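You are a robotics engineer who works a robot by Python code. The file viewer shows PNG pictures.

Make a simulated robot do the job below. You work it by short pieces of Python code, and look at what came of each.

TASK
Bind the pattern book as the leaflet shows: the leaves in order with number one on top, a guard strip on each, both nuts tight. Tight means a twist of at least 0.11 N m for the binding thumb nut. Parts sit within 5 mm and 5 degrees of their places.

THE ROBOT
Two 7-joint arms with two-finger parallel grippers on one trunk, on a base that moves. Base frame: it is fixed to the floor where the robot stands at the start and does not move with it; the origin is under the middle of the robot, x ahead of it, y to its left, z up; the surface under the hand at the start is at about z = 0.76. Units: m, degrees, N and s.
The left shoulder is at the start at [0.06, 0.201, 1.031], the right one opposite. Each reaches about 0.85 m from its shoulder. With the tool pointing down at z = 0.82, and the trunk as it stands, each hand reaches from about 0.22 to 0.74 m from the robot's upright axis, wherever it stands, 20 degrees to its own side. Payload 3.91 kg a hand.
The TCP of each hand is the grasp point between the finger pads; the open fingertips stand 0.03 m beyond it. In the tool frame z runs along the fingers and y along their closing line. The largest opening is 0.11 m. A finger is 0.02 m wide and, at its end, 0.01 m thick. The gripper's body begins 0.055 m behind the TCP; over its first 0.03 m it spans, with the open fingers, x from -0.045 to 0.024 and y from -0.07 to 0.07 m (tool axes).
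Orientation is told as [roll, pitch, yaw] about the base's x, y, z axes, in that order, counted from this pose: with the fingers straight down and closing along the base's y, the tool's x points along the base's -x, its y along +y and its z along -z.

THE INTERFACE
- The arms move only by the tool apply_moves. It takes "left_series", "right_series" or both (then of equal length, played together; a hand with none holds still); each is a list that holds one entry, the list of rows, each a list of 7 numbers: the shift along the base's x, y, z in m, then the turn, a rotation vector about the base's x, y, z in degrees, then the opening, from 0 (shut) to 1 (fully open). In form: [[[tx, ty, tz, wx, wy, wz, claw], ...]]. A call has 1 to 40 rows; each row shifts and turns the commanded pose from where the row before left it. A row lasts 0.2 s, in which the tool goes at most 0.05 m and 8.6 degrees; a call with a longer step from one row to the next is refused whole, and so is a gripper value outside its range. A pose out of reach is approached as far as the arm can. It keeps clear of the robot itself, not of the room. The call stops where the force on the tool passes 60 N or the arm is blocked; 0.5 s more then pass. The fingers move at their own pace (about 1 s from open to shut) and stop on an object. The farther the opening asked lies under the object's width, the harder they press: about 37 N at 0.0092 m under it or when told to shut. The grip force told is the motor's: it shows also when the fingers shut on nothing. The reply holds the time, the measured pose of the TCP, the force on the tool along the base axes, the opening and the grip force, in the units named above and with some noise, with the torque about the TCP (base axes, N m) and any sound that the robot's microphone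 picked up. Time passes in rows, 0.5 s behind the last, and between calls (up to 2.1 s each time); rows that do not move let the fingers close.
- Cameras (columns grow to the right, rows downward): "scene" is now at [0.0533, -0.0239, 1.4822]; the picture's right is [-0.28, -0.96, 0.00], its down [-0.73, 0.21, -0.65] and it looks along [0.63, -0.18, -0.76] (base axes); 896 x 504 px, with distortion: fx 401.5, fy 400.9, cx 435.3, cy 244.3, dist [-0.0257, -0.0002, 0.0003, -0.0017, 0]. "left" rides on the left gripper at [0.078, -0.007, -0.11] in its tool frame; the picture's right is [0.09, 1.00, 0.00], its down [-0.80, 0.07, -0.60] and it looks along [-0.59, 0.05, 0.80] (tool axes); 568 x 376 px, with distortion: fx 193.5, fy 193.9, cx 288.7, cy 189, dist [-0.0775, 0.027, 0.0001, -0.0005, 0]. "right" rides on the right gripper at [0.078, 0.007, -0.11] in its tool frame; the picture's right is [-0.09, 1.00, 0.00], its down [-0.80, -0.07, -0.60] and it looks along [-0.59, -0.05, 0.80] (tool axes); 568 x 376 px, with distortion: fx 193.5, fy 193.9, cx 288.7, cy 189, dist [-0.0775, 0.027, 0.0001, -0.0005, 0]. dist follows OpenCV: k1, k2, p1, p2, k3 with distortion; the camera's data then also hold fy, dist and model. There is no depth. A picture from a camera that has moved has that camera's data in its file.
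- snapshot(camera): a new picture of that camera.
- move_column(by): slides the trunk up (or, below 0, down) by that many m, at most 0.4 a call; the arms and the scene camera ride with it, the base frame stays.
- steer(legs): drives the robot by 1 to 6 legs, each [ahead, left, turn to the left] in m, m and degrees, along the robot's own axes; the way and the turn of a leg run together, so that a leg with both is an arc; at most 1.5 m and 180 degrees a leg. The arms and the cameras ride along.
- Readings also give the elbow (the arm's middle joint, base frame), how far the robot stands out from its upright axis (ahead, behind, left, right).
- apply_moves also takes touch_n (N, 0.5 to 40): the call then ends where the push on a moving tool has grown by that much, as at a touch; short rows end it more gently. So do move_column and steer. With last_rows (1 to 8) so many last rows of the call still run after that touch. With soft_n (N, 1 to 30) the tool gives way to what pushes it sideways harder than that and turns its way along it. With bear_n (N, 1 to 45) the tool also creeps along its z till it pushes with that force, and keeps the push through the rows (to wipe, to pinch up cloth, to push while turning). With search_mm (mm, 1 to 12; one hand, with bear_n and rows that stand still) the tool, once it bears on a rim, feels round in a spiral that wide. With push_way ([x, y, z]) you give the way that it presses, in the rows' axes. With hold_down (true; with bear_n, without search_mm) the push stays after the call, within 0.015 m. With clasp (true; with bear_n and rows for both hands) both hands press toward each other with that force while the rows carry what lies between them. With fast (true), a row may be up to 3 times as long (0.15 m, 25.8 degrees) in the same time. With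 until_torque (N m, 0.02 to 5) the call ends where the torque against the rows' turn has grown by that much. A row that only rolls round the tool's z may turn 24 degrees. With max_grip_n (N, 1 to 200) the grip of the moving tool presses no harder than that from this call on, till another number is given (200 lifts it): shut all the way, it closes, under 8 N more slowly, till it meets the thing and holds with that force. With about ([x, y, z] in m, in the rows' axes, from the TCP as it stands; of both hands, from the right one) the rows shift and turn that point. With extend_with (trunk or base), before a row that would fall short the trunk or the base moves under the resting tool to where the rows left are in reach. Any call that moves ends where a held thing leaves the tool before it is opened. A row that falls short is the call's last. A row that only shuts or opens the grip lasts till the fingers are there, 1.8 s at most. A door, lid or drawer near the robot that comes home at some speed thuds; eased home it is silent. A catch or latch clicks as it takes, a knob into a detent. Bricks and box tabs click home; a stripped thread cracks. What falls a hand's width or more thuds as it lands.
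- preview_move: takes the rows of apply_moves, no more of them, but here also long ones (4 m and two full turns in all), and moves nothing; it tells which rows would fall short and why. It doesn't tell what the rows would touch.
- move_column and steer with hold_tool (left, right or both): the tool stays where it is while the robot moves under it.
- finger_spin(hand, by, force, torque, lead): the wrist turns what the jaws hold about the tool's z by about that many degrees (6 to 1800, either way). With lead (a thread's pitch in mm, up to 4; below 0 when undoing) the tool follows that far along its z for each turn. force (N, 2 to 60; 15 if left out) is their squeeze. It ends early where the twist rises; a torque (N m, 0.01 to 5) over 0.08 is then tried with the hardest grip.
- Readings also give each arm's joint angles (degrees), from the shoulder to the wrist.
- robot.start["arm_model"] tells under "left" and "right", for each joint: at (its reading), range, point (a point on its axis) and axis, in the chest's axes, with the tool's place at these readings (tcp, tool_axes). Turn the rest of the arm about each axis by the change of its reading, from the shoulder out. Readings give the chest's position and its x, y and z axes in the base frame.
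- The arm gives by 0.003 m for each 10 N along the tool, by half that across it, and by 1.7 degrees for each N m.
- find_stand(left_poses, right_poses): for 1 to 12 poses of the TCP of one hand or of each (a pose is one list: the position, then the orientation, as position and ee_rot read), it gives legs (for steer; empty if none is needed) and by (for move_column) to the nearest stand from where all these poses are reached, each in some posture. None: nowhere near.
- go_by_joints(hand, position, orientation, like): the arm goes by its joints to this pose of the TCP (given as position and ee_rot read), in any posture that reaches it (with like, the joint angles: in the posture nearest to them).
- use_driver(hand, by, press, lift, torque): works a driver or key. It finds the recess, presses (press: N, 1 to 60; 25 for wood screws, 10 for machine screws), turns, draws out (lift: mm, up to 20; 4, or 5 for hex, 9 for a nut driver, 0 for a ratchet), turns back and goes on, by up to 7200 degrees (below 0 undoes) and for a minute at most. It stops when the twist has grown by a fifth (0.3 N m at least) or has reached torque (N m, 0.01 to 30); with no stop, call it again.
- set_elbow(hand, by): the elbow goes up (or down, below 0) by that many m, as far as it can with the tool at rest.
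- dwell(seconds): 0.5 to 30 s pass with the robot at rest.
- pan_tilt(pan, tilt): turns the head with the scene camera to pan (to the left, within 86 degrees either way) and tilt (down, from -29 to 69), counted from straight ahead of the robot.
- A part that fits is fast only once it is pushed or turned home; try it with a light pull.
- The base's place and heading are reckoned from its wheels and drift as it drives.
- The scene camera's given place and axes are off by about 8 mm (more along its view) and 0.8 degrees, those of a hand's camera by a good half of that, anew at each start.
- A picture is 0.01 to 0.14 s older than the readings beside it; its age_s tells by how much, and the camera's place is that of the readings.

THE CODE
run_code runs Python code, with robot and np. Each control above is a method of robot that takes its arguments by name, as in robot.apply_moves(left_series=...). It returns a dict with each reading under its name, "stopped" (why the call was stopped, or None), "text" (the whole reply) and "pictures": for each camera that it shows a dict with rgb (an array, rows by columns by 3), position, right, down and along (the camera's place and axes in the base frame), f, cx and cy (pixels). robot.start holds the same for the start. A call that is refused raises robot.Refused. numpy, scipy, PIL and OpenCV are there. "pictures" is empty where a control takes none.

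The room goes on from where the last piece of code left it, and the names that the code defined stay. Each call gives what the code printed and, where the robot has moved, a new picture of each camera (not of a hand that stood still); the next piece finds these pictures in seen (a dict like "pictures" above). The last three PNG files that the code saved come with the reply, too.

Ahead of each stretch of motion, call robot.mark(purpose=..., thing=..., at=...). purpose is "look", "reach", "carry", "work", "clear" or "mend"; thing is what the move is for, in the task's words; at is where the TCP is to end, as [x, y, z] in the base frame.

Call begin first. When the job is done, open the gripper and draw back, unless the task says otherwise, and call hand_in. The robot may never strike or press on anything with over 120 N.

Request:
begin()

```text
The code runs in /workdir/runs/start0.
time_s: 0.0
left_position: [0.4345, 0.2974, 1.0396]
left_ee_rot: [0.0, 0.1, 0.0]
left_contact_force: [1.0, -0.4, -0.2]
left_wrist_torque: [-0.04, -0.01, 0.02]
left_opening: 0.11
left_grasp_force: 0.1
left_joint angles: [-2.7, 13.0, -6.2, 94.9, -19.6, 71.9, 2.8]
left_elbow: [0.1337, 0.3091, 1.3409]
right_position: [0.3665, -0.4036, 1.084]
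right_ee_rot: [0.0, 0.1, 0.0]
right_contact_force: [0.3, 0.4, 0.0]
right_wrist_torque: [0.01, 0.01, -0.03]
right_opening: 0.1099
right_grasp_force: 0.1
right_joint angles: [-15.5, 2.5, -35.2, 92.6, -17.7, 78.9, -17.2]
right_elbow: [0.0733, -0.3096, 1.3509]
trunk travel left (down, up): [-0.475, 0.115]
robot x, y, heading: [-0.0004, 0.0014, -0.1]
stands out: [0.479, 0.287, 0.371, 0.474]
chest position: [0.0026, -0.0002, 1.0306]
chest axes: [[1.0, 0.0, -0.0014], [0.0, 1.0, 0.0002], [0.0014, -0.0002, 1.0]]
head pan, tilt: [-16.2, 49.3]
at 0 s; pictures: scene, right, left
```

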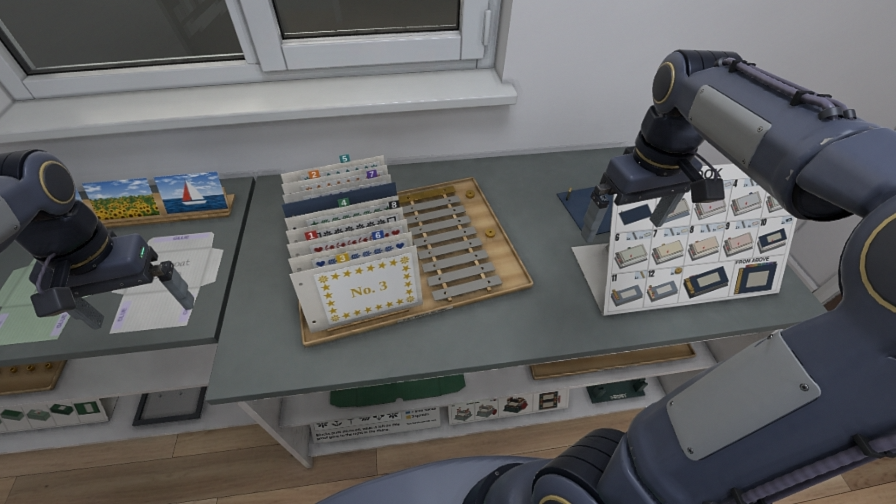

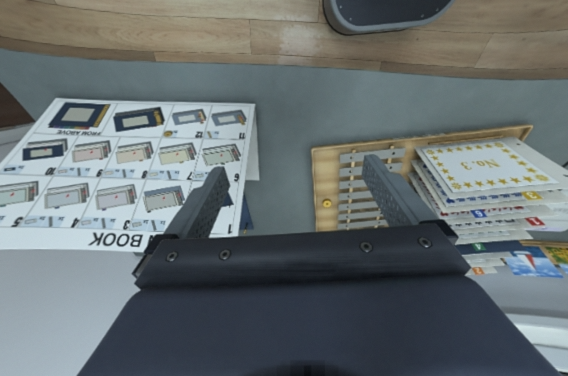

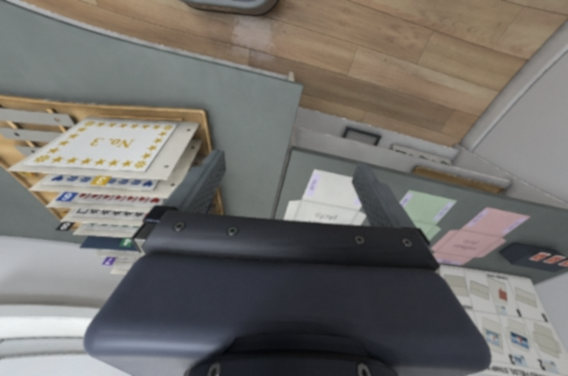

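```python
import numpy as np, cv2, os, json
from PIL import Image
print(os.getcwd())
s=robot.start
print(s.keys())
for k,v in s['pictures'].items():
    print(k,{a:(b if a!='rgb' else b.shape) for a,b in v.items()})
print(s['arm_model'])
def crop(p,box,scale,name):
    im=Image.fromarray(p['rgb'] if isinstance(p,dict) else p).crop(box)
    im=im.resize((int(im.width*scale),int(im.height*scale)),Image.LANCZOS); im.save(name)
p=s['pictures']['scene']
crop(p,(550,140,830,330),4.5,'a.png')
crop(p,(270,140,550,360),4.5,'b.png')
crop(s['pictures']['right'],(0,80,284,260),4.5,'c.png')
```

```text
/workdir/runs/start0
dict_keys(['stopped', 'text', 'time_s', 'left_position', 'left_ee_rot', 'left_contact_force', 'left_wrist_torque', 'left_opening', 'left_grasp_force', 'left_joint angles', 'left_elbow', 'right_position', 'right_ee_rot', 'right_contact_force', 'right_wrist_torque', 'right_opening', 'right_grasp_force', 'right_joint angles', 'right_elbow', 'trunk travel left (down, up)', 'robot x, y, heading', 'stands out', 'chest position', 'chest axes', 'head pan, tilt', 'pictures', 'arm_model'])
scene {'position': array([ 0.0533, -0.0239,  1.4822]), 'right': array([-2.788e-01, -9.604e-01,  2.000e-04]), 'down': array([-0.7291,  0.2115, -0.6509]), 'along': array([ 0.6251, -0.1816, -0.7591]), 'f': 401.5, 'cx': 435.3, 'cy': 244.3, 'fy': 400.9, 'dist': array([-0.0257, -0.0002,  0.0003, -0.0017,  0.    ]), 'model': 'radial', 'age_s': 0.021, 'rgb': (504, 896, 3)}
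right {'position': array([ 0.2901, -0.3981,  1.1938]), 'right': array([8.770e-02, 9.961e-01, 7.000e-04]), 'down': array([ 0.8017, -0.071 ,  0.5936]), 'along': array([ 0.5913, -0.0515, -0.8048]), 'f': 193.5, 'cx': 288.7, 'cy': 189.0, 'fy': 193.9, 'dist': array([-0.0775,  0.027 ,  0.0001, -0.0005,  0.    ]), 'model': 'radial', 'age_s': 0.046, 'rgb': (376, 568, 3)}
left {'position': array([0.3561, 0.2899, 1.1513]), 'right': array([-8.90e-02,  9.96e-01, -5.00e-04]), 'down': array([0.8011, 0.0718, 0.5942]), 'along': array([ 0.5919,  0.0525, -0.8043]), 'f': 193.5, 'cx': 288.7, 'cy': 189.0, 'fy': 193.9, 'dist': array([-0.0775,  0.027 ,  0.0001, -0.0005,  0.    ]), 'model': 'radial', 'age_s': 0.052, 'rgb': (376, 568, 3)}
{'left': {'at': [-2.67, 13.03, -6.18, 94.95, -19.64, 71.9, 2.78], 'range': [[-129.0, 129.0], [-84.0, 118.0], [-147.0, 147.0], [2.0, 152.0], [-164.0, 164.0], [-115.0, 115.0], [-172.0, 172.0]], 'point': [[0.0588, 0.1464, -0.1509], [0.0586, 0.2016, 0.0003], [0.0813, 0.2345, 0.0935], [0.1343, 0.3112, 0.3109], [0.2291, 0.3066, 0.2801], [0.4307, 0.2968, 0.2145], [0.4308, 0.2968, 0.1445]], 'axis': [[-0.0013, 0.3431, 0.9393], [0.0471, 0.9383, -0.3426], [-0.224, -0.3244, -0.9191], [-0.058, 0.9458, -0.3197], [-0.95, 0.0462, 0.309], [0.0486, 0.9988, 0.0], [-0.0017, 0.0001, 1.0]], 'slides': [False, False, False, False, False, False, False], 'tcp': [0.431, 0.2968, 0.0095], 'tool_axes': [[-1.0, 0.0, -0.0017], [0.0, 1.0, -0.0001], [0.0017, -0.0001, -1.0]]}, 'right': {'at': [-15.48, 2.51, -35.21, 92.58, -17.72, 78.94, -17.18], 'range': [[-129.0, 129.0], [-84.0, 118.0], [-147.0, 147.0], [2.0, 152.0], [-164.0, 164.0], [-115.0, 115.0], [-172.0, 172.0]], 'point': [[0.0588, -0.1461, -0.1509], [0.0586, -0.2012, 0.0003], [0.0628, -0.2348, 0.0959], [0.0724, -0.3132, 0.3189], [0.1661, -0.3422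, 0.2999], [0.3651, -0.4037, 0.2596], [0.3652, -0.4037, 0.1896]], 'axis': [[0.0013, 0.3427, -0.9394], [-0.2673, 0.9054, 0.3299], [0.0409, -0.3314, 0.9426], [0.3367, 0.8928, 0.2993], [0.938, -0.2899, -0.1903], [0.2954, 0.9554, 0.0005], [0.0017, 0.0, -1.0]], 'slides': [False, False, False, False, False, False, False], 'tcp': [0.3654, -0.4037, 0.0546], 'tool_axes': [[-1.0, 0.0, -0.0017], [0.0, 1.0, 0.0], [0.0017, 0.0, -1.0]]}}
at 0 s; pictures: a.png, b.png, c.png
```

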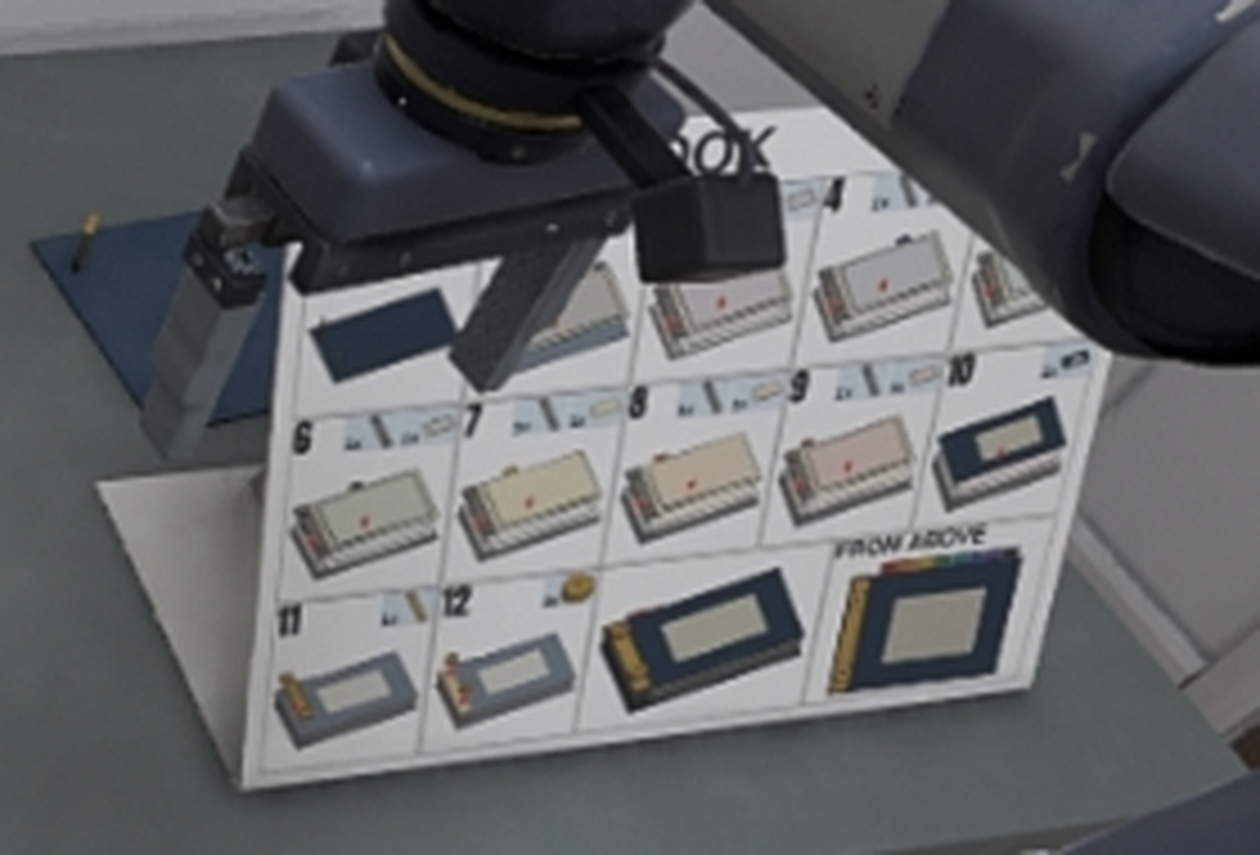

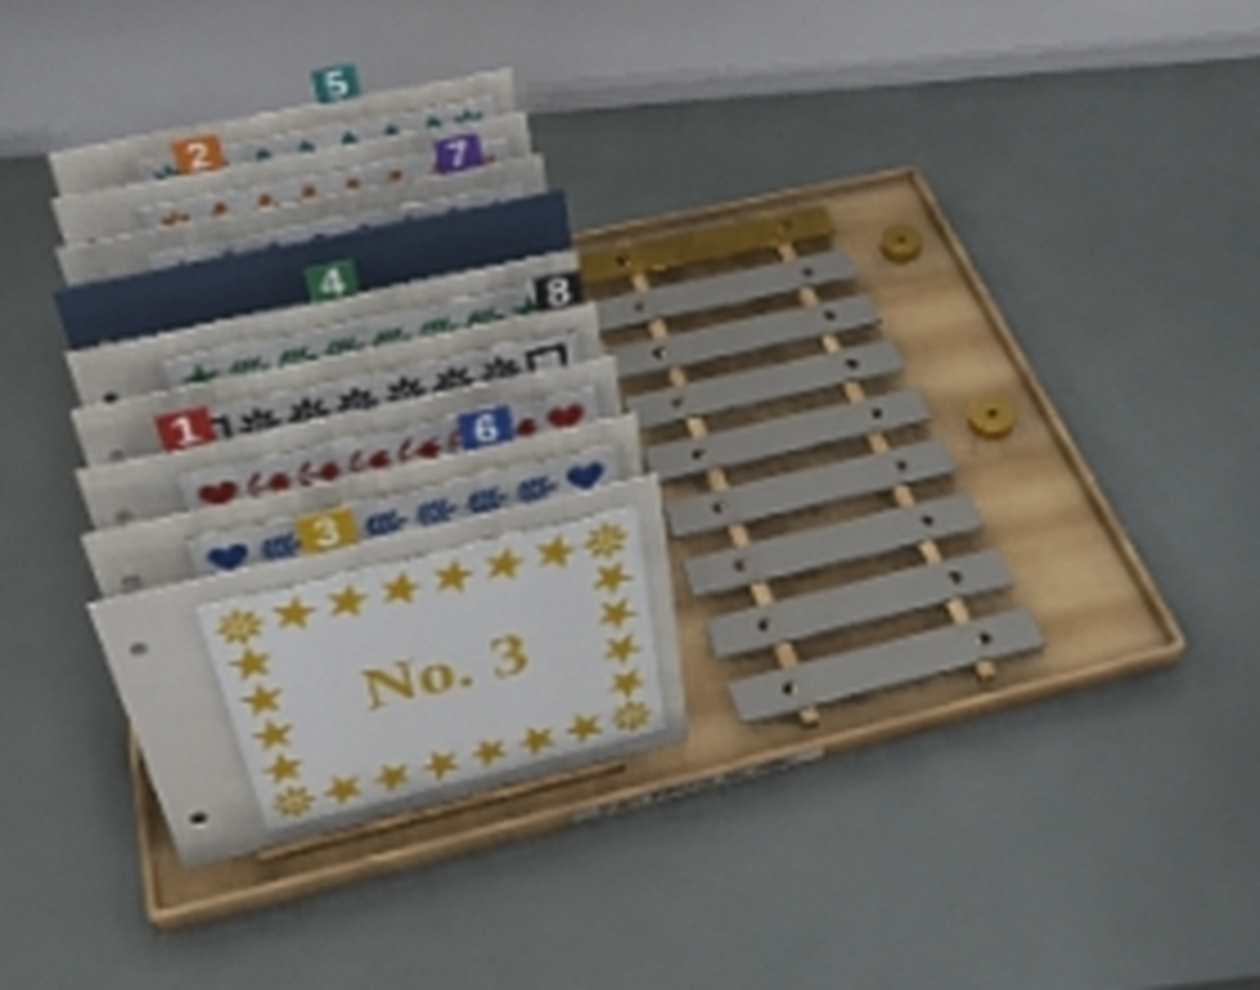

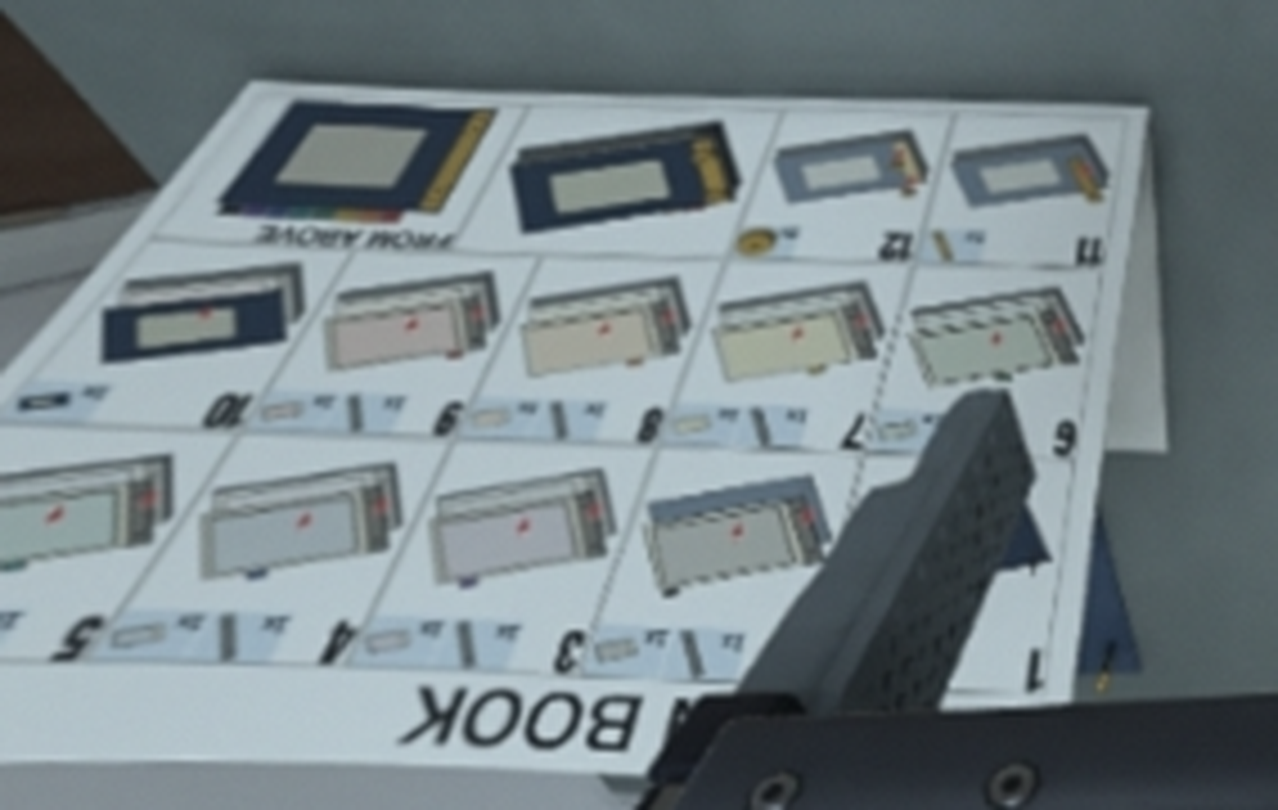

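```python
from scipy.spatial.transform import Rotation as Rot
np.set_printoptions(precision=4,suppress=True,linewidth=160)
def KD(p):
    return np.array([[p['f'],0,p['cx']],[0,p.get('fy',p['f']),p['cy']],[0,0,1.]]),np.array(p['dist'],float)
def RC(p):
    M=np.array([p['right'],p['down'],p['along']],float)
    U,_,Vt=np.linalg.svd(M); return U@Vt
def ray(p,uv):
    K,D=KD(p)
    uv=np.array(uv,float).reshape(-1,1,2)
    n=cv2.undistortPointsIter(uv,K,D,None,None,(cv2.TERM_CRITERIA_COUNT|cv2.TERM_CRITERIA_EPS,50,1e-9)).reshape(-1,2)
    d=np.c_[n,np.ones(len(n))]@RC(p)
    return d/np.linalg.norm(d,axis=1,keepdims=True)
def onz(p,uv,z):
    d=ray(p,uv);o=np.array(p['position']);t=(z-o[2])/d[:,2]
    return np.squeeze(o+d*t[:,None])
def proj(p,X):
    K,D=KD(p);X=np.array(X,float).reshape(-1,3)
    Xc=(X-np.array(p['position']))@RC(p).T
    uv,_=cv2.projectPoints(Xc,np.zeros(3),np.zeros(3),K,D)
    return np.squeeze(uv)
def tri(obs):
    A=np.zeros((3,3));b=np.zeros(3)
    for p,uv in obs:
        d=ray(p,uv)[0];P=np.eye(3)-np.outer(d,d);A+=P;b+=P@np.array(p['position'])
    X=np.linalg.solve(A,b)
    return X,[proj(p,X)-np.array(uv) for p,uv in obs]
def avg(cam,n=6):
    ps=[robot.snapshot(camera=cam)['pictures'][cam] for i in range(n)]
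    q=dict(ps[-1]);q['rgb']=np.clip(np.mean([x['rgb'].astype(float) for x in ps],0)+.5,0,255).astype(np.uint8)
    for k in('position','right','down','along'): q[k]=np.mean([x[k] for x in ps],0)
    return q
def gcrop(p,box,scale,name,step=10,pts=None,gain=1.0):
    rgb=p['rgb'] if isinstance(p,dict) else p
    x0,y0,x1,y1=box
    im=np.array(Image.fromarray(rgb).crop(box).resize((int((x1-x0)*scale),int((y1-y0)*scale)),Image.BICUBIC))
    if gain!=1: im=np.clip(im*gain,0,255).astype(np.uint8)
    im=np.ascontiguousarray(im)
    if step:
        for x in range((x0//step+1)*step,x1,step):
            X=int((x-x0+.5)*scale);cv2.line(im,(X,0),(X,8),(255,255,0),1);cv2.putText(im,str(x),(X-12,20),0,.36,(255,255,0),1)
        for y in range((y0//step+1)*step,y1,step):
            Y=int((y-y0+.5)*scale);cv2.line(im,(0,Y),(8,Y),(255,255,0),1);cv2.putText(im,str(y),(10,Y+4),0,.36,(255,255,0),1)
    if pts is not None:
        for u,v in np.array(pts).reshape(-1,2):
            if np.isfinite(u) and abs(u)<5000 and abs(v)<5000:
                cv2.drawMarker(im,(int((u-x0+.5)*scale),int((v-y0+.5)*scale)),(255,0,255),cv2.MARKER_CROSS,9,1)
    Image.fromarray(im).save(name)
S0=avg('scene',8);R0=avg('right',8);L0=avg('left',8)
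def B(x,y): return (270+x/4.5-.5,140+y/4.5-.5)
def A(x,y): return (550+x/4.5-.5,140+y/4.5-.5)
print('tray',onz(S0,[B(150,920),B(1185,650),B(915,172)],0.77))
print('strip',onz(S0,[B(790,688),B(985,637),B(625,260),B(787,226),B(730,685),B(742,722),B(1045,643),B(1030,608)],0.78))
print('nuts',onz(S0,[B(900,240),B(990,414)],0.775))
print('leaflet',onz(S0,[A(245,788),A(1030,688),A(97,483)],0.76))
print('cover',onz(S0,[A(30,243),A(78,270),A(140,425)],0.763))
print('table',onz(S0,[(208,403),(828,315),(255,177),(560,152)],0.76))
gcrop(S0,(540,150,680,280),8,'a.png')
gcrop(R0,(300,110,568,290),5,'b.png')
gcrop(L0,(0,80,240,290),5,'c.png')
```

```text
tray [[ 0.4672  0.1219  0.77  ]
 [ 0.4726 -0.3652  0.77  ]
 [ 0.8414 -0.3595  0.77  ]]
strip [[ 0.4985 -0.1745  0.78  ]
 [ 0.5003 -0.272   0.78  ]
 [ 0.8034 -0.17    0.78  ]
 [ 0.8054 -0.2671  0.78  ]
 [ 0.5079 -0.1482  0.78  ]
 [ 0.4868 -0.148   0.78  ]
 [ 0.4891 -0.2981  0.78  ]
 [ 0.5102 -0.299   0.78  ]]
nuts [[ 0.7809 -0.3283  0.775 ]
 [ 0.6383 -0.3287  0.775 ]]
leaflet [[ 0.366  -0.479   0.76  ]
 [ 0.3043 -0.8824  0.76  ]
 [ 0.5508 -0.5032  0.76  ]]
cover [[ 0.7271 -0.5545  0.763 ]
 [ 0.6982 -0.5707  0.763 ]
 [ 0.5791 -0.5438  0.763 ]]
table [[ 0.4024  0.296   0.76  ]
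 [ 0.2269 -0.9411  0.76  ]
 [ 1.025   0.2158  0.76  ]
 [ 0.8922 -0.6537  0.76  ]]
at 0 s; pictures: a.png, b.png, c.png
```

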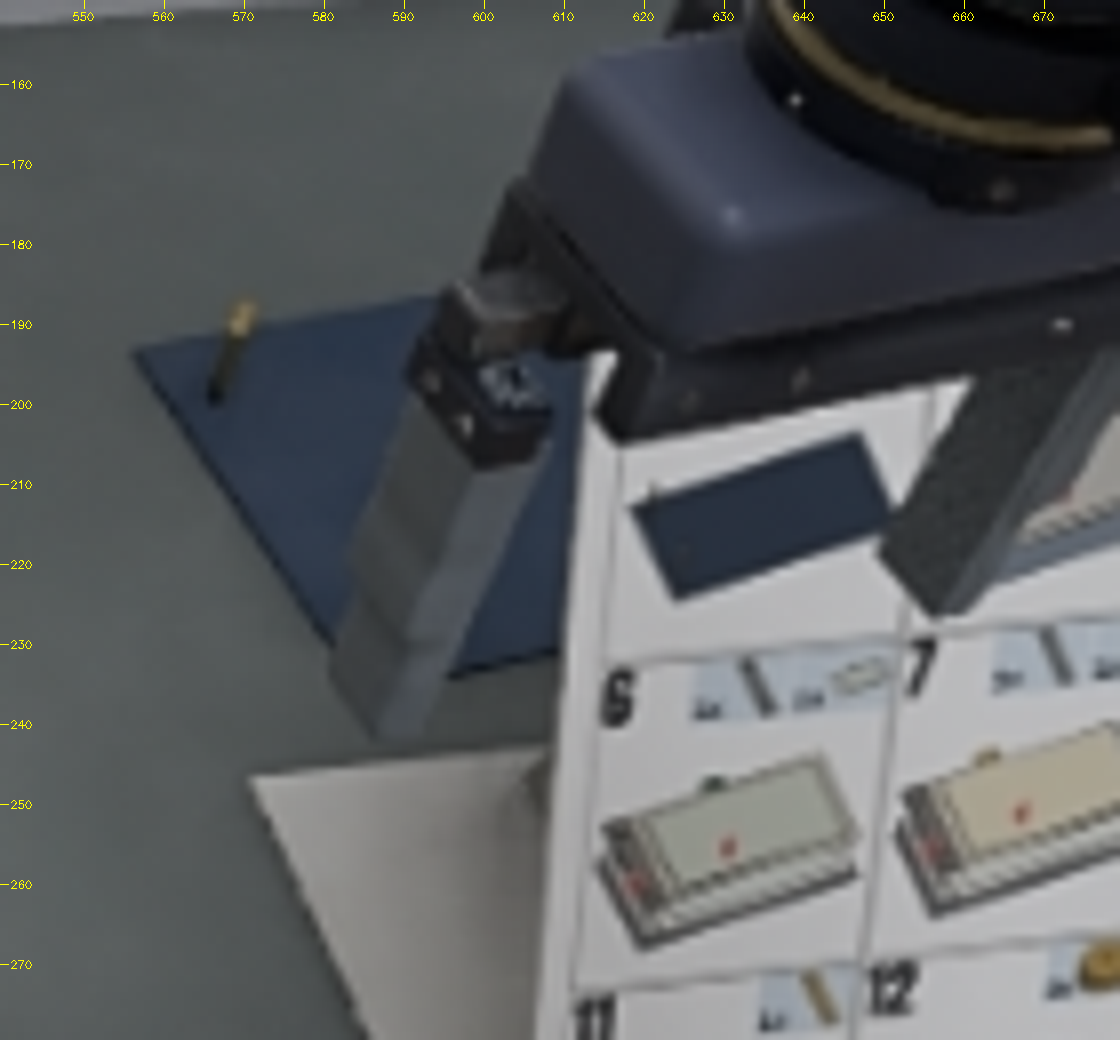

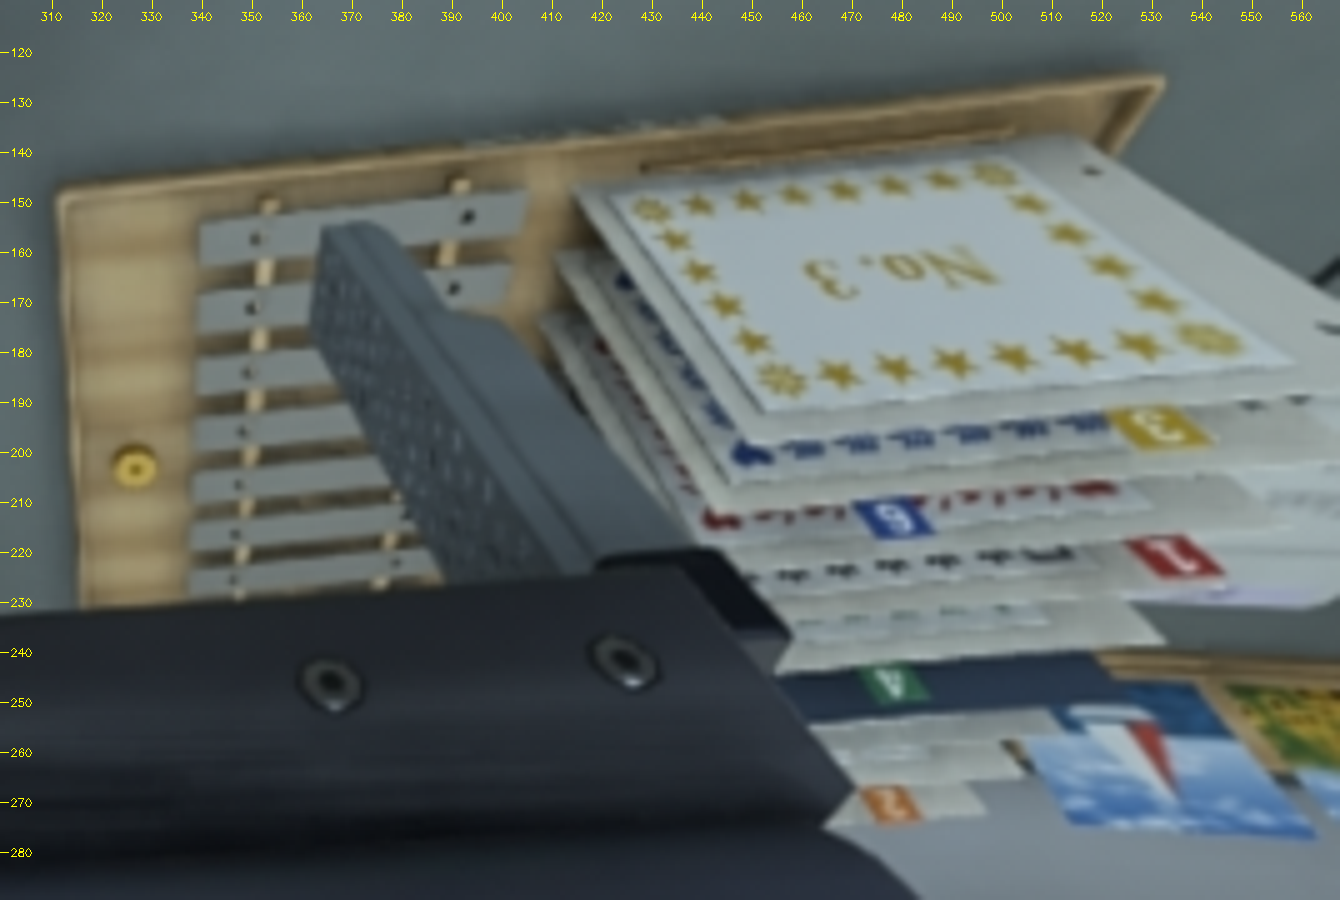

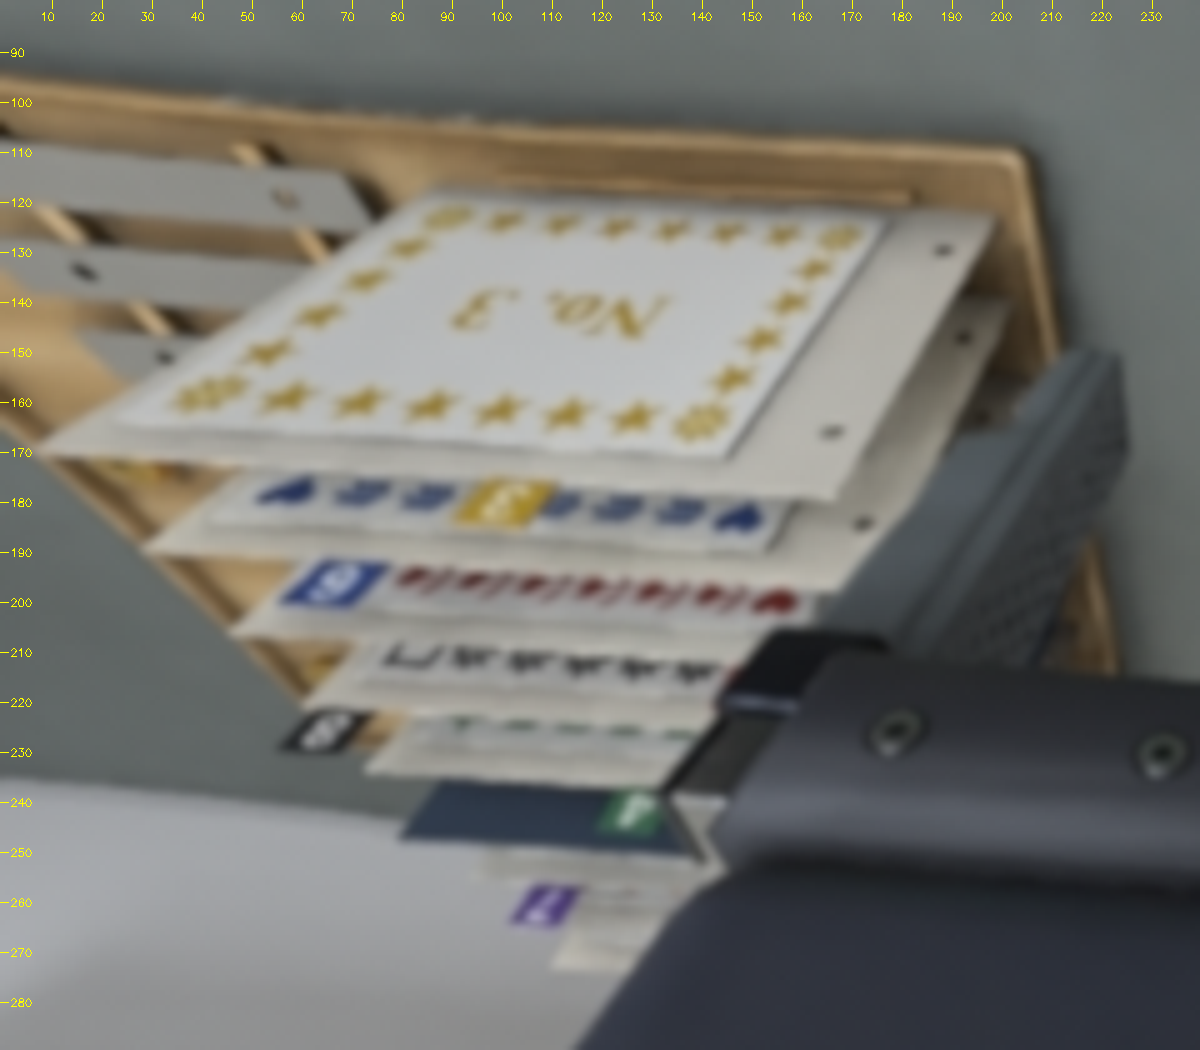

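```python
def Rr(x,y): return (300+x/5-.5,110+y/5-.5)
def Ll(x,y): return (0+x/5-.5,80+y/5-.5)
pts={
'l3 TL':[(S0,B(87,604)),(L0,Ll(835,498))],
'l3 TR':[(S0,B(658,475)),(L0,Ll(35,455))],
'l3 BL':[(S0,B(186,867)),(L0,Ll(997,216)),(R0,Rr(1080,135))],
'l3 BR':[(S0,B(686,738)),(L0,Ll(435,187)),(R0,Rr(570,187))],
'l3 h top':[(S0,B(138,649)),(L0,Ll(832,432)),(R0,Rr(1330,328))],
'l3 h bot':[(S0,B(198,818)),(L0,Ll(943,250)),(R0,Rr(1092,171))],
'l6 TR':[(S0,B(636,413)),(L0,Ll(142,550))],
'l1 TR':[(S0,B(614,357)),(L0,Ll(229,635))],
'l8 TR':[(S0,B(597,303)),(L0,Ll(300,706))],
'l4 TR':[(S0,B(578,250)),(L0,Ll(364,771))],
'cv TR':[(S0,B(565,190)),(L0,Ll(400,838))],
'l5 TR':[(S0,B(512,68)),(L0,Ll(552,968))],
'tab3':[(S0,B(327,530)),(L0,Ll(505,505)),(R0,Rr(1160,427))],
'tab6':[(S0,B(485,428)),(L0,Ll(335,584)),(R0,Rr(893,518))],
'tab1':[(S0,B(186,430)),(R0,Rr(1175,557))],
'tab4':[(S0,B(331,283)),(L0,Ll(630,812)),(R0,Rr(893,684))],
'tab2':[(S0,B(198,155)),(R0,Rr(890,804))],
'tray NL':[(S0,B(155,918)),(L0,Ll(1020,155)),(R0,Rr(1158,80))],
'tray NR':[(S0,B(1180,648)),(R0,Rr(62,195))],
'nut':[(S0,B(991,413)),(R0,Rr(135,469))],
's1 hL':[(S0,B(790,688)),(L0,Ll(286,199)),(R0,Rr(468,216))],
's1 hR':[(S0,B(985,637)),(R0,Rr(256,238))],
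's2 hL':[(S0,B(763,624)),(R0,Rr(454,288))],
's2 hR':[(S0,B(956,577)),(L0,Ll(84,272)),(R0,Rr(251,307))],
}
for k,o in pts.items():
    X,e=tri(o);print(k,X,np.round(e,1).tolist())
```

```text
l3 TL [0.5394 0.1096 0.8994] [[0.0, 0.0], [-0.0, 0.0]]
l3 TR [ 0.5397 -0.1263  0.9041] [[-0.1, -0.7], [0.2, -0.9]]
l3 BL [0.4903 0.115  0.7712] [[-5.5, 0.3], [-3.6, 0.4], [-3.6, -1.2]]
l3 BR [ 0.4983 -0.117   0.7652] [[-3.3, -0.7], [-2.6, 1.1], [-1.8, -2.3]]
l3 h top [0.5212 0.1022 0.8911] [[-5.3, -0.3], [-4.5, 0.4], [-6.3, -1.7]]
l3 h bot [0.4973 0.1025 0.795 ] [[-4.9, 0.5], [-3.5, 0.8], [-3.5, -1.2]]
l6 TR [ 0.5763 -0.1258  0.9041] [[-0.1, -0.6], [0.2, -0.7]]
l1 TR [ 0.613  -0.1246  0.9043] [[-0.2, -1.0], [0.2, -1.1]]
l8 TR [ 0.6502 -0.1252  0.9034] [[-0.3, -1.0], [0.2, -1.2]]
l4 TR [ 0.6884 -0.1248  0.903 ] [[-0.4, -1.1], [0.2, -1.2]]
cv TR [ 0.7261 -0.1272  0.9083] [[-0.4, -1.0], [0.1, -1.1]]
l5 TR [ 0.8398 -0.1224  0.9014] [[-0.6, -1.4], [0.0, -1.5]]
tab3 [0.5321 0.0186 0.927 ] [[-5.0, -1.0], [-5.8, 0.5], [-6.0, -2.6]]
tab6 [ 0.5704 -0.0531  0.926 ] [[-4.1, -1.6], [-5.5, 1.0], [-3.8, -3.3]]
tab1 [0.59   0.0573 0.9402] [[-0.3, -2.4], [-0.3, -2.3]]
tab4 [ 0.6755 -0.0026  0.9286] [[-4.4, -2.2], [-4.0, 0.8], [-3.6, -3.5]]
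tab2 [0.7623 0.0365 0.9427] [[0.0, -2.3], [-0.1, -2.0]]
tray NL [0.4659 0.1291 0.7741] [[-5.4, 1.0], [-3.8, 1.0], [-3.7, -1.0]]
tray NR [ 0.4795 -0.3618  0.7733] [[-1.4, -2.6], [-0.7, -2.6]]
nut [ 0.6348 -0.3251  0.7906] [[-0.4, -2.9], [-0.0, -2.6]]
s1 hL [ 0.5057 -0.1696  0.7739] [[-3.3, -0.6], [-3.1, 1.0], [-1.9, -2.3]]
s1 hR [ 0.5048 -0.2712  0.7833] [[-1.0, -2.5], [-0.4, -2.4]]
s2 hL [ 0.538  -0.1715  0.7877] [[-0.7, -2.3], [-0.3, -2.1]]
s2 hR [ 0.5479 -0.2694  0.7719] [[-2.7, -1.1], [-2.8, 1.4], [-1.5, -2.8]]
at 0 s; pictures: none, as the robot has not moved
```

```python
print('panel foot',onz(S0,[(310,468)],0.0))
print('floor line',onz(S0,[(320,455),(450,438),(600,418)],0.0))
for z in (0.05,0.1,0.2,0.3): print('base',z,onz(R0,[(390,34),(340,31),(435,15),(324,8)],z).round(3).tolist())
print('table edge R',onz(R0,[(50,51),(200,60),(350,72),(560,79)],0.76))
gcrop(S0,(190,330,720,504),2.5,'a.png',step=20,gain=1.3)
gcrop(R0,(200,0,568,130),3.5,'b.png',step=20,gain=1.3)
gcrop(S0,(560,140,896,340),4,'c.png',step=20,gain=1.2)
X,e=tri([(S0,A(283,240)),(R0,(1073/4.5,80+745/4.5))]);print('leaflet top left?',X,e)
X,e=tri([(S0,A(245,788)),(R0,(1148/4.5-.5,80+107/4.5-.5))]);print('leaflet BL',X,e)
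X,e=tri([(S0,A(1030,688)),(R0,(252/4.5-.5,80+80/4.5-.5))]);print('leaflet BR',X,e)
X,e=tri([(S0,A(97,483)),(R0,(1168/4.5-.5,80+450/4.5-.5))]);print('leaflet back L',X,e)
X,e=tri([(S0,(566.3,199.5)),(R0,(1112/4.5-.5,80+648/4.5-.5))]);print('post base',X,e)
X,e=tri([(S0,(570.3,187.5)),(R0,(1102/4.5-.5,80+690/4.5-.5))]);print('post top',X,e)
```

```text
panel foot [0.4511 0.2912 0.    ]
floor line [[ 0.4821  0.2552  0.    ]
 [ 0.4122 -0.1818  0.    ]
 [ 0.3233 -0.7164  0.    ]]
base 0.05 [[0.259, 0.092, 0.05], [0.23, -0.148, 0.05], [0.206, 0.283, 0.05], [0.141, -0.225, 0.05]]
base 0.1 [[0.26, 0.07, 0.1], [0.233, -0.159, 0.1], [0.21, 0.253, 0.1], [0.148, -0.232, 0.1]]
base 0.2 [[0.263, 0.027, 0.2], [0.238, -0.181, 0.2], [0.217, 0.194, 0.2], [0.161, -0.248, 0.2]]
base 0.3 [[0.265, -0.015, 0.3], [0.243, -0.203, 0.3], [0.224, 0.134, 0.3], [0.174, -0.263, 0.3]]
table edge R [[ 0.25   -0.8427  0.76  ]
 [ 0.2877 -0.5685  0.76  ]
 [ 0.3345 -0.2803  0.76  ]
 [ 0.384   0.1413  0.76  ]]
leaflet top left? [ 0.4706 -0.4687  1.0322] [array([ 3.9946, -9.9165]), array([  6.5849, -13.4452])]
leaflet BL [ 0.3742 -0.4819  0.7521] [array([-2.0614, -1.6407]), array([-1.4304, -2.1248])]
leaflet BR [ 0.3265 -0.9635  0.6993] [array([ 2.4706, -1.2564]), array([ 3.5914, -0.2259])]
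leaflet back L [ 0.5557 -0.5005  0.7674] [array([-1.2358, -3.2725]), array([-0.5339, -3.1028])]
post base [ 0.6839 -0.5536  0.7948] [array([ 0.3315, -4.2186]), array([ 0.7616, -3.6375])]
post top [ 0.6797 -0.5514  0.8365] [array([ 0.5653, -3.5565]), array([ 0.8764, -3.1494])]
at 0 s; pictures: a.png, b.png, c.png
```

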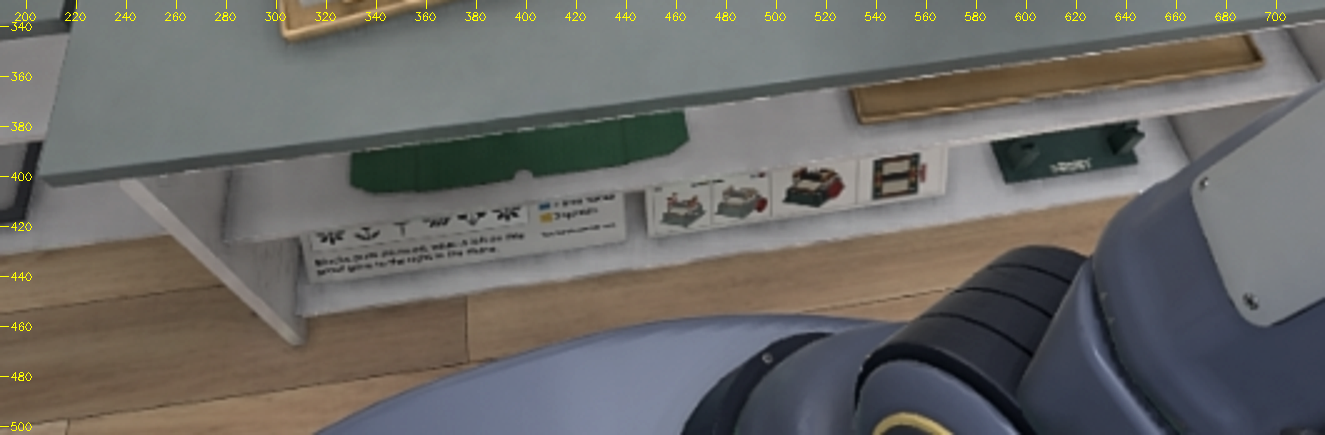

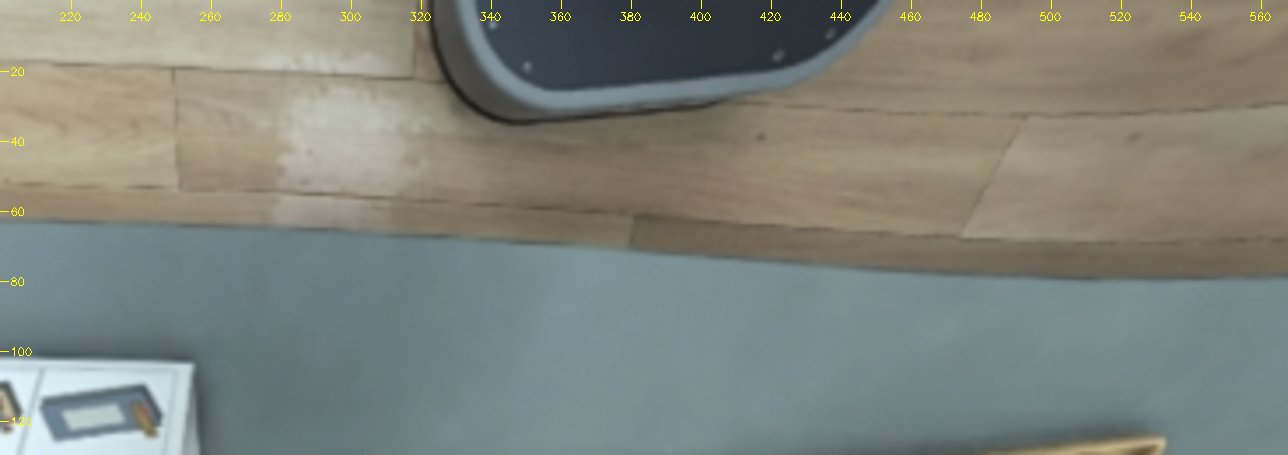

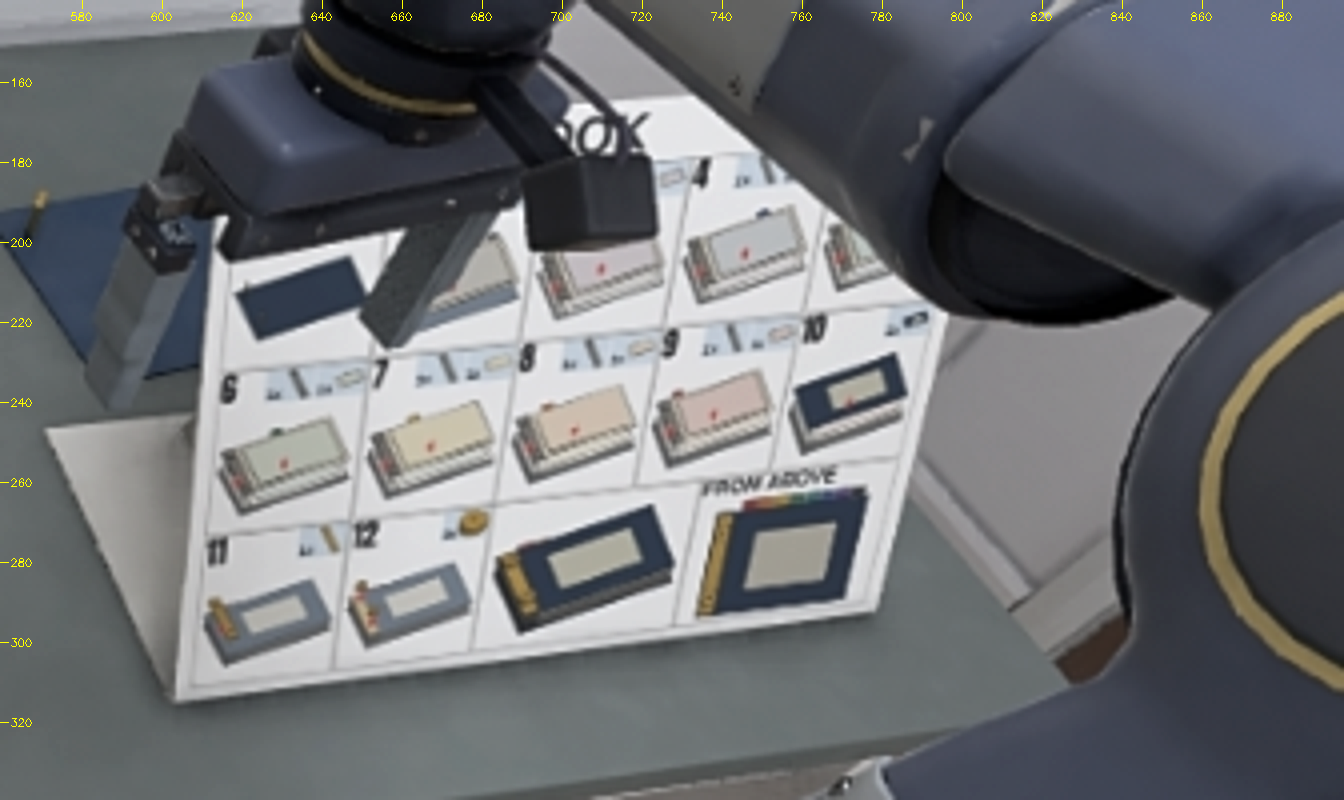

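```python
print('base L',[onz(L0,[(230,14),(265,10),(195,8)],z).round(3).tolist() for z in (0.1,0.25)])
robot.mark(purpose='look',thing='the room beside the pattern book',at=[0.3665,-0.4036,1.084])
r=robot.pan_tilt(pan=-62,tilt=50)
print(r['text'])
S1=avg('scene',6)
gcrop(S1,(0,0,896,504),1.6,'a.png',step=50,gain=1.2)
```

```text
base L [[[0.248, 0.034, 0.1], [0.223, 0.179, 0.1], [0.24, -0.109, 0.1]], [[0.263, 0.07, 0.25], [0.242, 0.195, 0.25], [0.257, -0.052, 0.25]]]
time_s: 1.5
left_position: [0.4346, 0.2975, 1.04]
left_ee_rot: [0.0, 0.1, 0.0]
left_contact_force: [-0.4, 0.2, -0.1]
left_wrist_torque: [0.0, -0.03, 0.01]
left_opening: 0.11
left_grasp_force: 0.1
left_joint angles: [-2.7, 13.1, -6.2, 94.8, -19.6, 72.0, 2.8]
left_elbow: [0.1337, 0.3091, 1.3409]
right_position: [0.3667, -0.4035, 1.0843]
right_ee_rot: [0.0, 0.1, 0.0]
right_contact_force: [-0.2, 0.9, -0.4]
right_wrist_torque: [0.0, 0.0, 0.02]
right_opening: 0.1099
right_grasp_force: 0.1
right_joint angles: [-15.5, 2.6, -35.2, 92.5, -17.7, 79.1, -17.2]
right_elbow: [0.0752, -0.3131, 1.3501]
trunk travel left (down, up): [-0.475, 0.115]
robot x, y, heading: [-0.0004, 0.0014, -0.1]
stands out: [0.479, 0.287, 0.371, 0.474]
chest position: [0.0026, -0.0002, 1.0306]
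chest axes: [[1.0, 0.0, -0.0013], [0.0, 1.0, 0.0002], [0.0013, -0.0002, 1.0]]
head pan, tilt: [-61.9, 50.0]
at 2 s; pictures: scene, a.png
```

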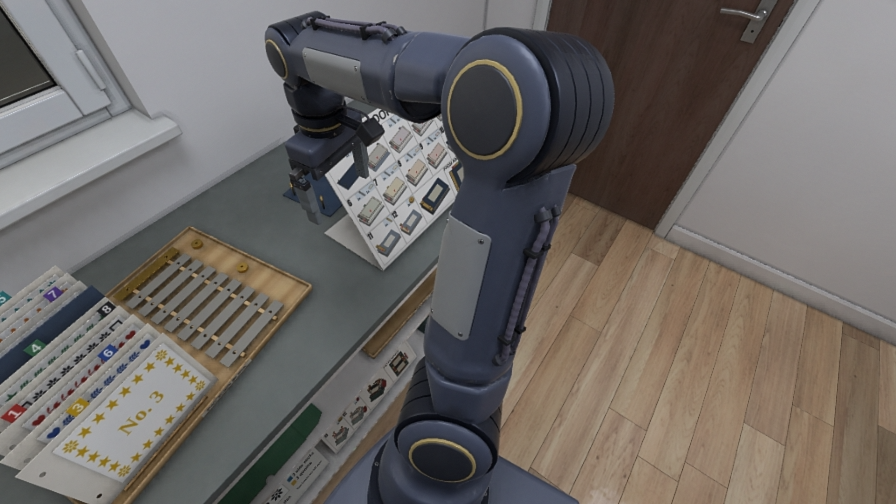

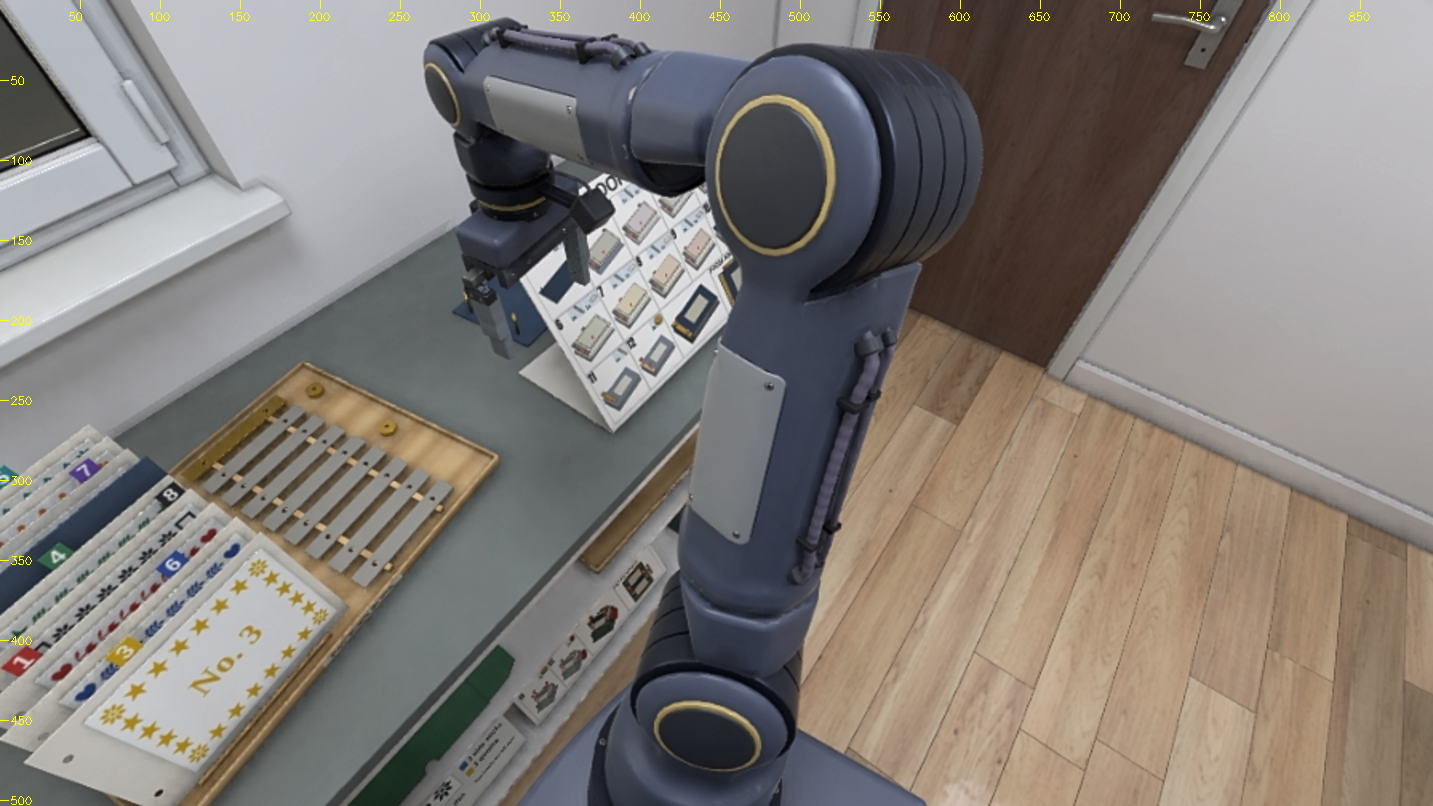

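```python
print('wall',onz(S1,[(655,232),(896,345),(572,195)],0.0))
print('table',onz(S1,[(220,500),(435,262),(280,145),(100,258)],0.76))
print('tray',onz(S1,[(190,227),(311,286)],0.77))
gcrop(S1,(270,150,400,280),8,'a.png')
AM=robot.start['arm_model']
def rv(a,deg): return Rot.from_rotvec(np.array(a)/np.linalg.norm(a)*np.radians(deg)).as_matrix()
def rod(a,t):
    x,y,z=a;c=np.cos(t);s_=np.sin(t);C=1-c
    return np.array([[c+x*x*C,x*y*C-z*s_,x*z*C+y*s_],[y*x*C+z*s_,c+y*y*C,y*z*C-x*s_],[z*x*C-y*s_,z*y*C+x*s_,c+z*z*C]])
MD={}
for h in('left','right'):
    m=AM[h];ax=np.array(m['axis']);ax/=np.linalg.norm(ax,axis=1,keepdims=True)
    T=np.array(m['tool_axes']).T;U,_,Vt=np.linalg.svd(T)
    MD[h]=dict(q0=np.array(m['at']),ax=ax,pt=np.array(m['point']),tcp=np.array(m['tcp']),R=U@Vt,rng=np.array(m['range']))
def fk(h,q):
    m=MD[h];R=np.eye(3);t=np.zeros(3);P=[];Ax=[]
    for i in range(7):
        P.append(R@m['pt'][i]+t);Ax.append(R@m['ax'][i])
        Ri=rod(m['ax'][i],np.radians(q[i]-m['q0'][i]));ti=m['pt'][i]-Ri@m['pt'][i]
        t=R@ti+t;R=R@Ri
    return R@m['tcp']+t,R@m['R'],np.array(P),np.array(Ax)
for q4 in (2,10,20,30,40,50,60,90):
    q=MD['right']['q0'].copy();q[3]=q4;_,_,P,_=fk('right',q);print(q4,np.linalg.norm(P[5]-P[1]))
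print(fk('right',np.zeros(7)))
```

```text
wall [[-0.3344 -1.7589 -0.    ]
 [-1.3408 -1.5918  0.    ]
 [ 0.1089 -1.8244  0.    ]]
table [[ 0.3449  0.0032  0.76  ]
 [ 0.2718 -0.561   0.76  ]
 [ 0.8836 -0.7295  0.76  ]
 [ 0.958  -0.2059  0.76  ]]
tray [[ 0.8389 -0.3689  0.77  ]
 [ 0.4701 -0.3731  0.77  ]]
2 0.649955172782505
10 0.6475907847165424
20 0.6402085914752301
30 0.6279622869291615
40 0.6109455684602779
50 0.5892887003755195
60 0.563157599471404
90 0.46008771939195636
(array([ 0.0574, -0.4943,  0.8036]), array([[ 1.    , -0.0004, -0.0014],
       [-0.0001,  0.9394, -0.3427],
       [ 0.0015,  0.3427,  0.9394]]), array([[ 0.0588, -0.1461, -0.1509],
       [ 0.0586, -0.2012,  0.0003],
       [ 0.0585, -0.236 ,  0.0956],
       [ 0.0582, -0.3171,  0.3178],
       [ 0.058 , -0.3513,  0.4117],
       [ 0.0576, -0.424 ,  0.611 ],
       [ 0.0576, -0.448 ,  0.6767]]), array([[ 0.0013,  0.3427, -0.9394],
       [-0.0004,  0.9394,  0.3427],
       [-0.0013, -0.3427,  0.9394],
       [-0.0004,  0.9394,  0.3427],
       [-0.0014, -0.3427,  0.9395],
       [-0.0004,  0.9394,  0.3427],
       [-0.0014, -0.3427,  0.9394]]))
at 2 s; pictures: a.png
```

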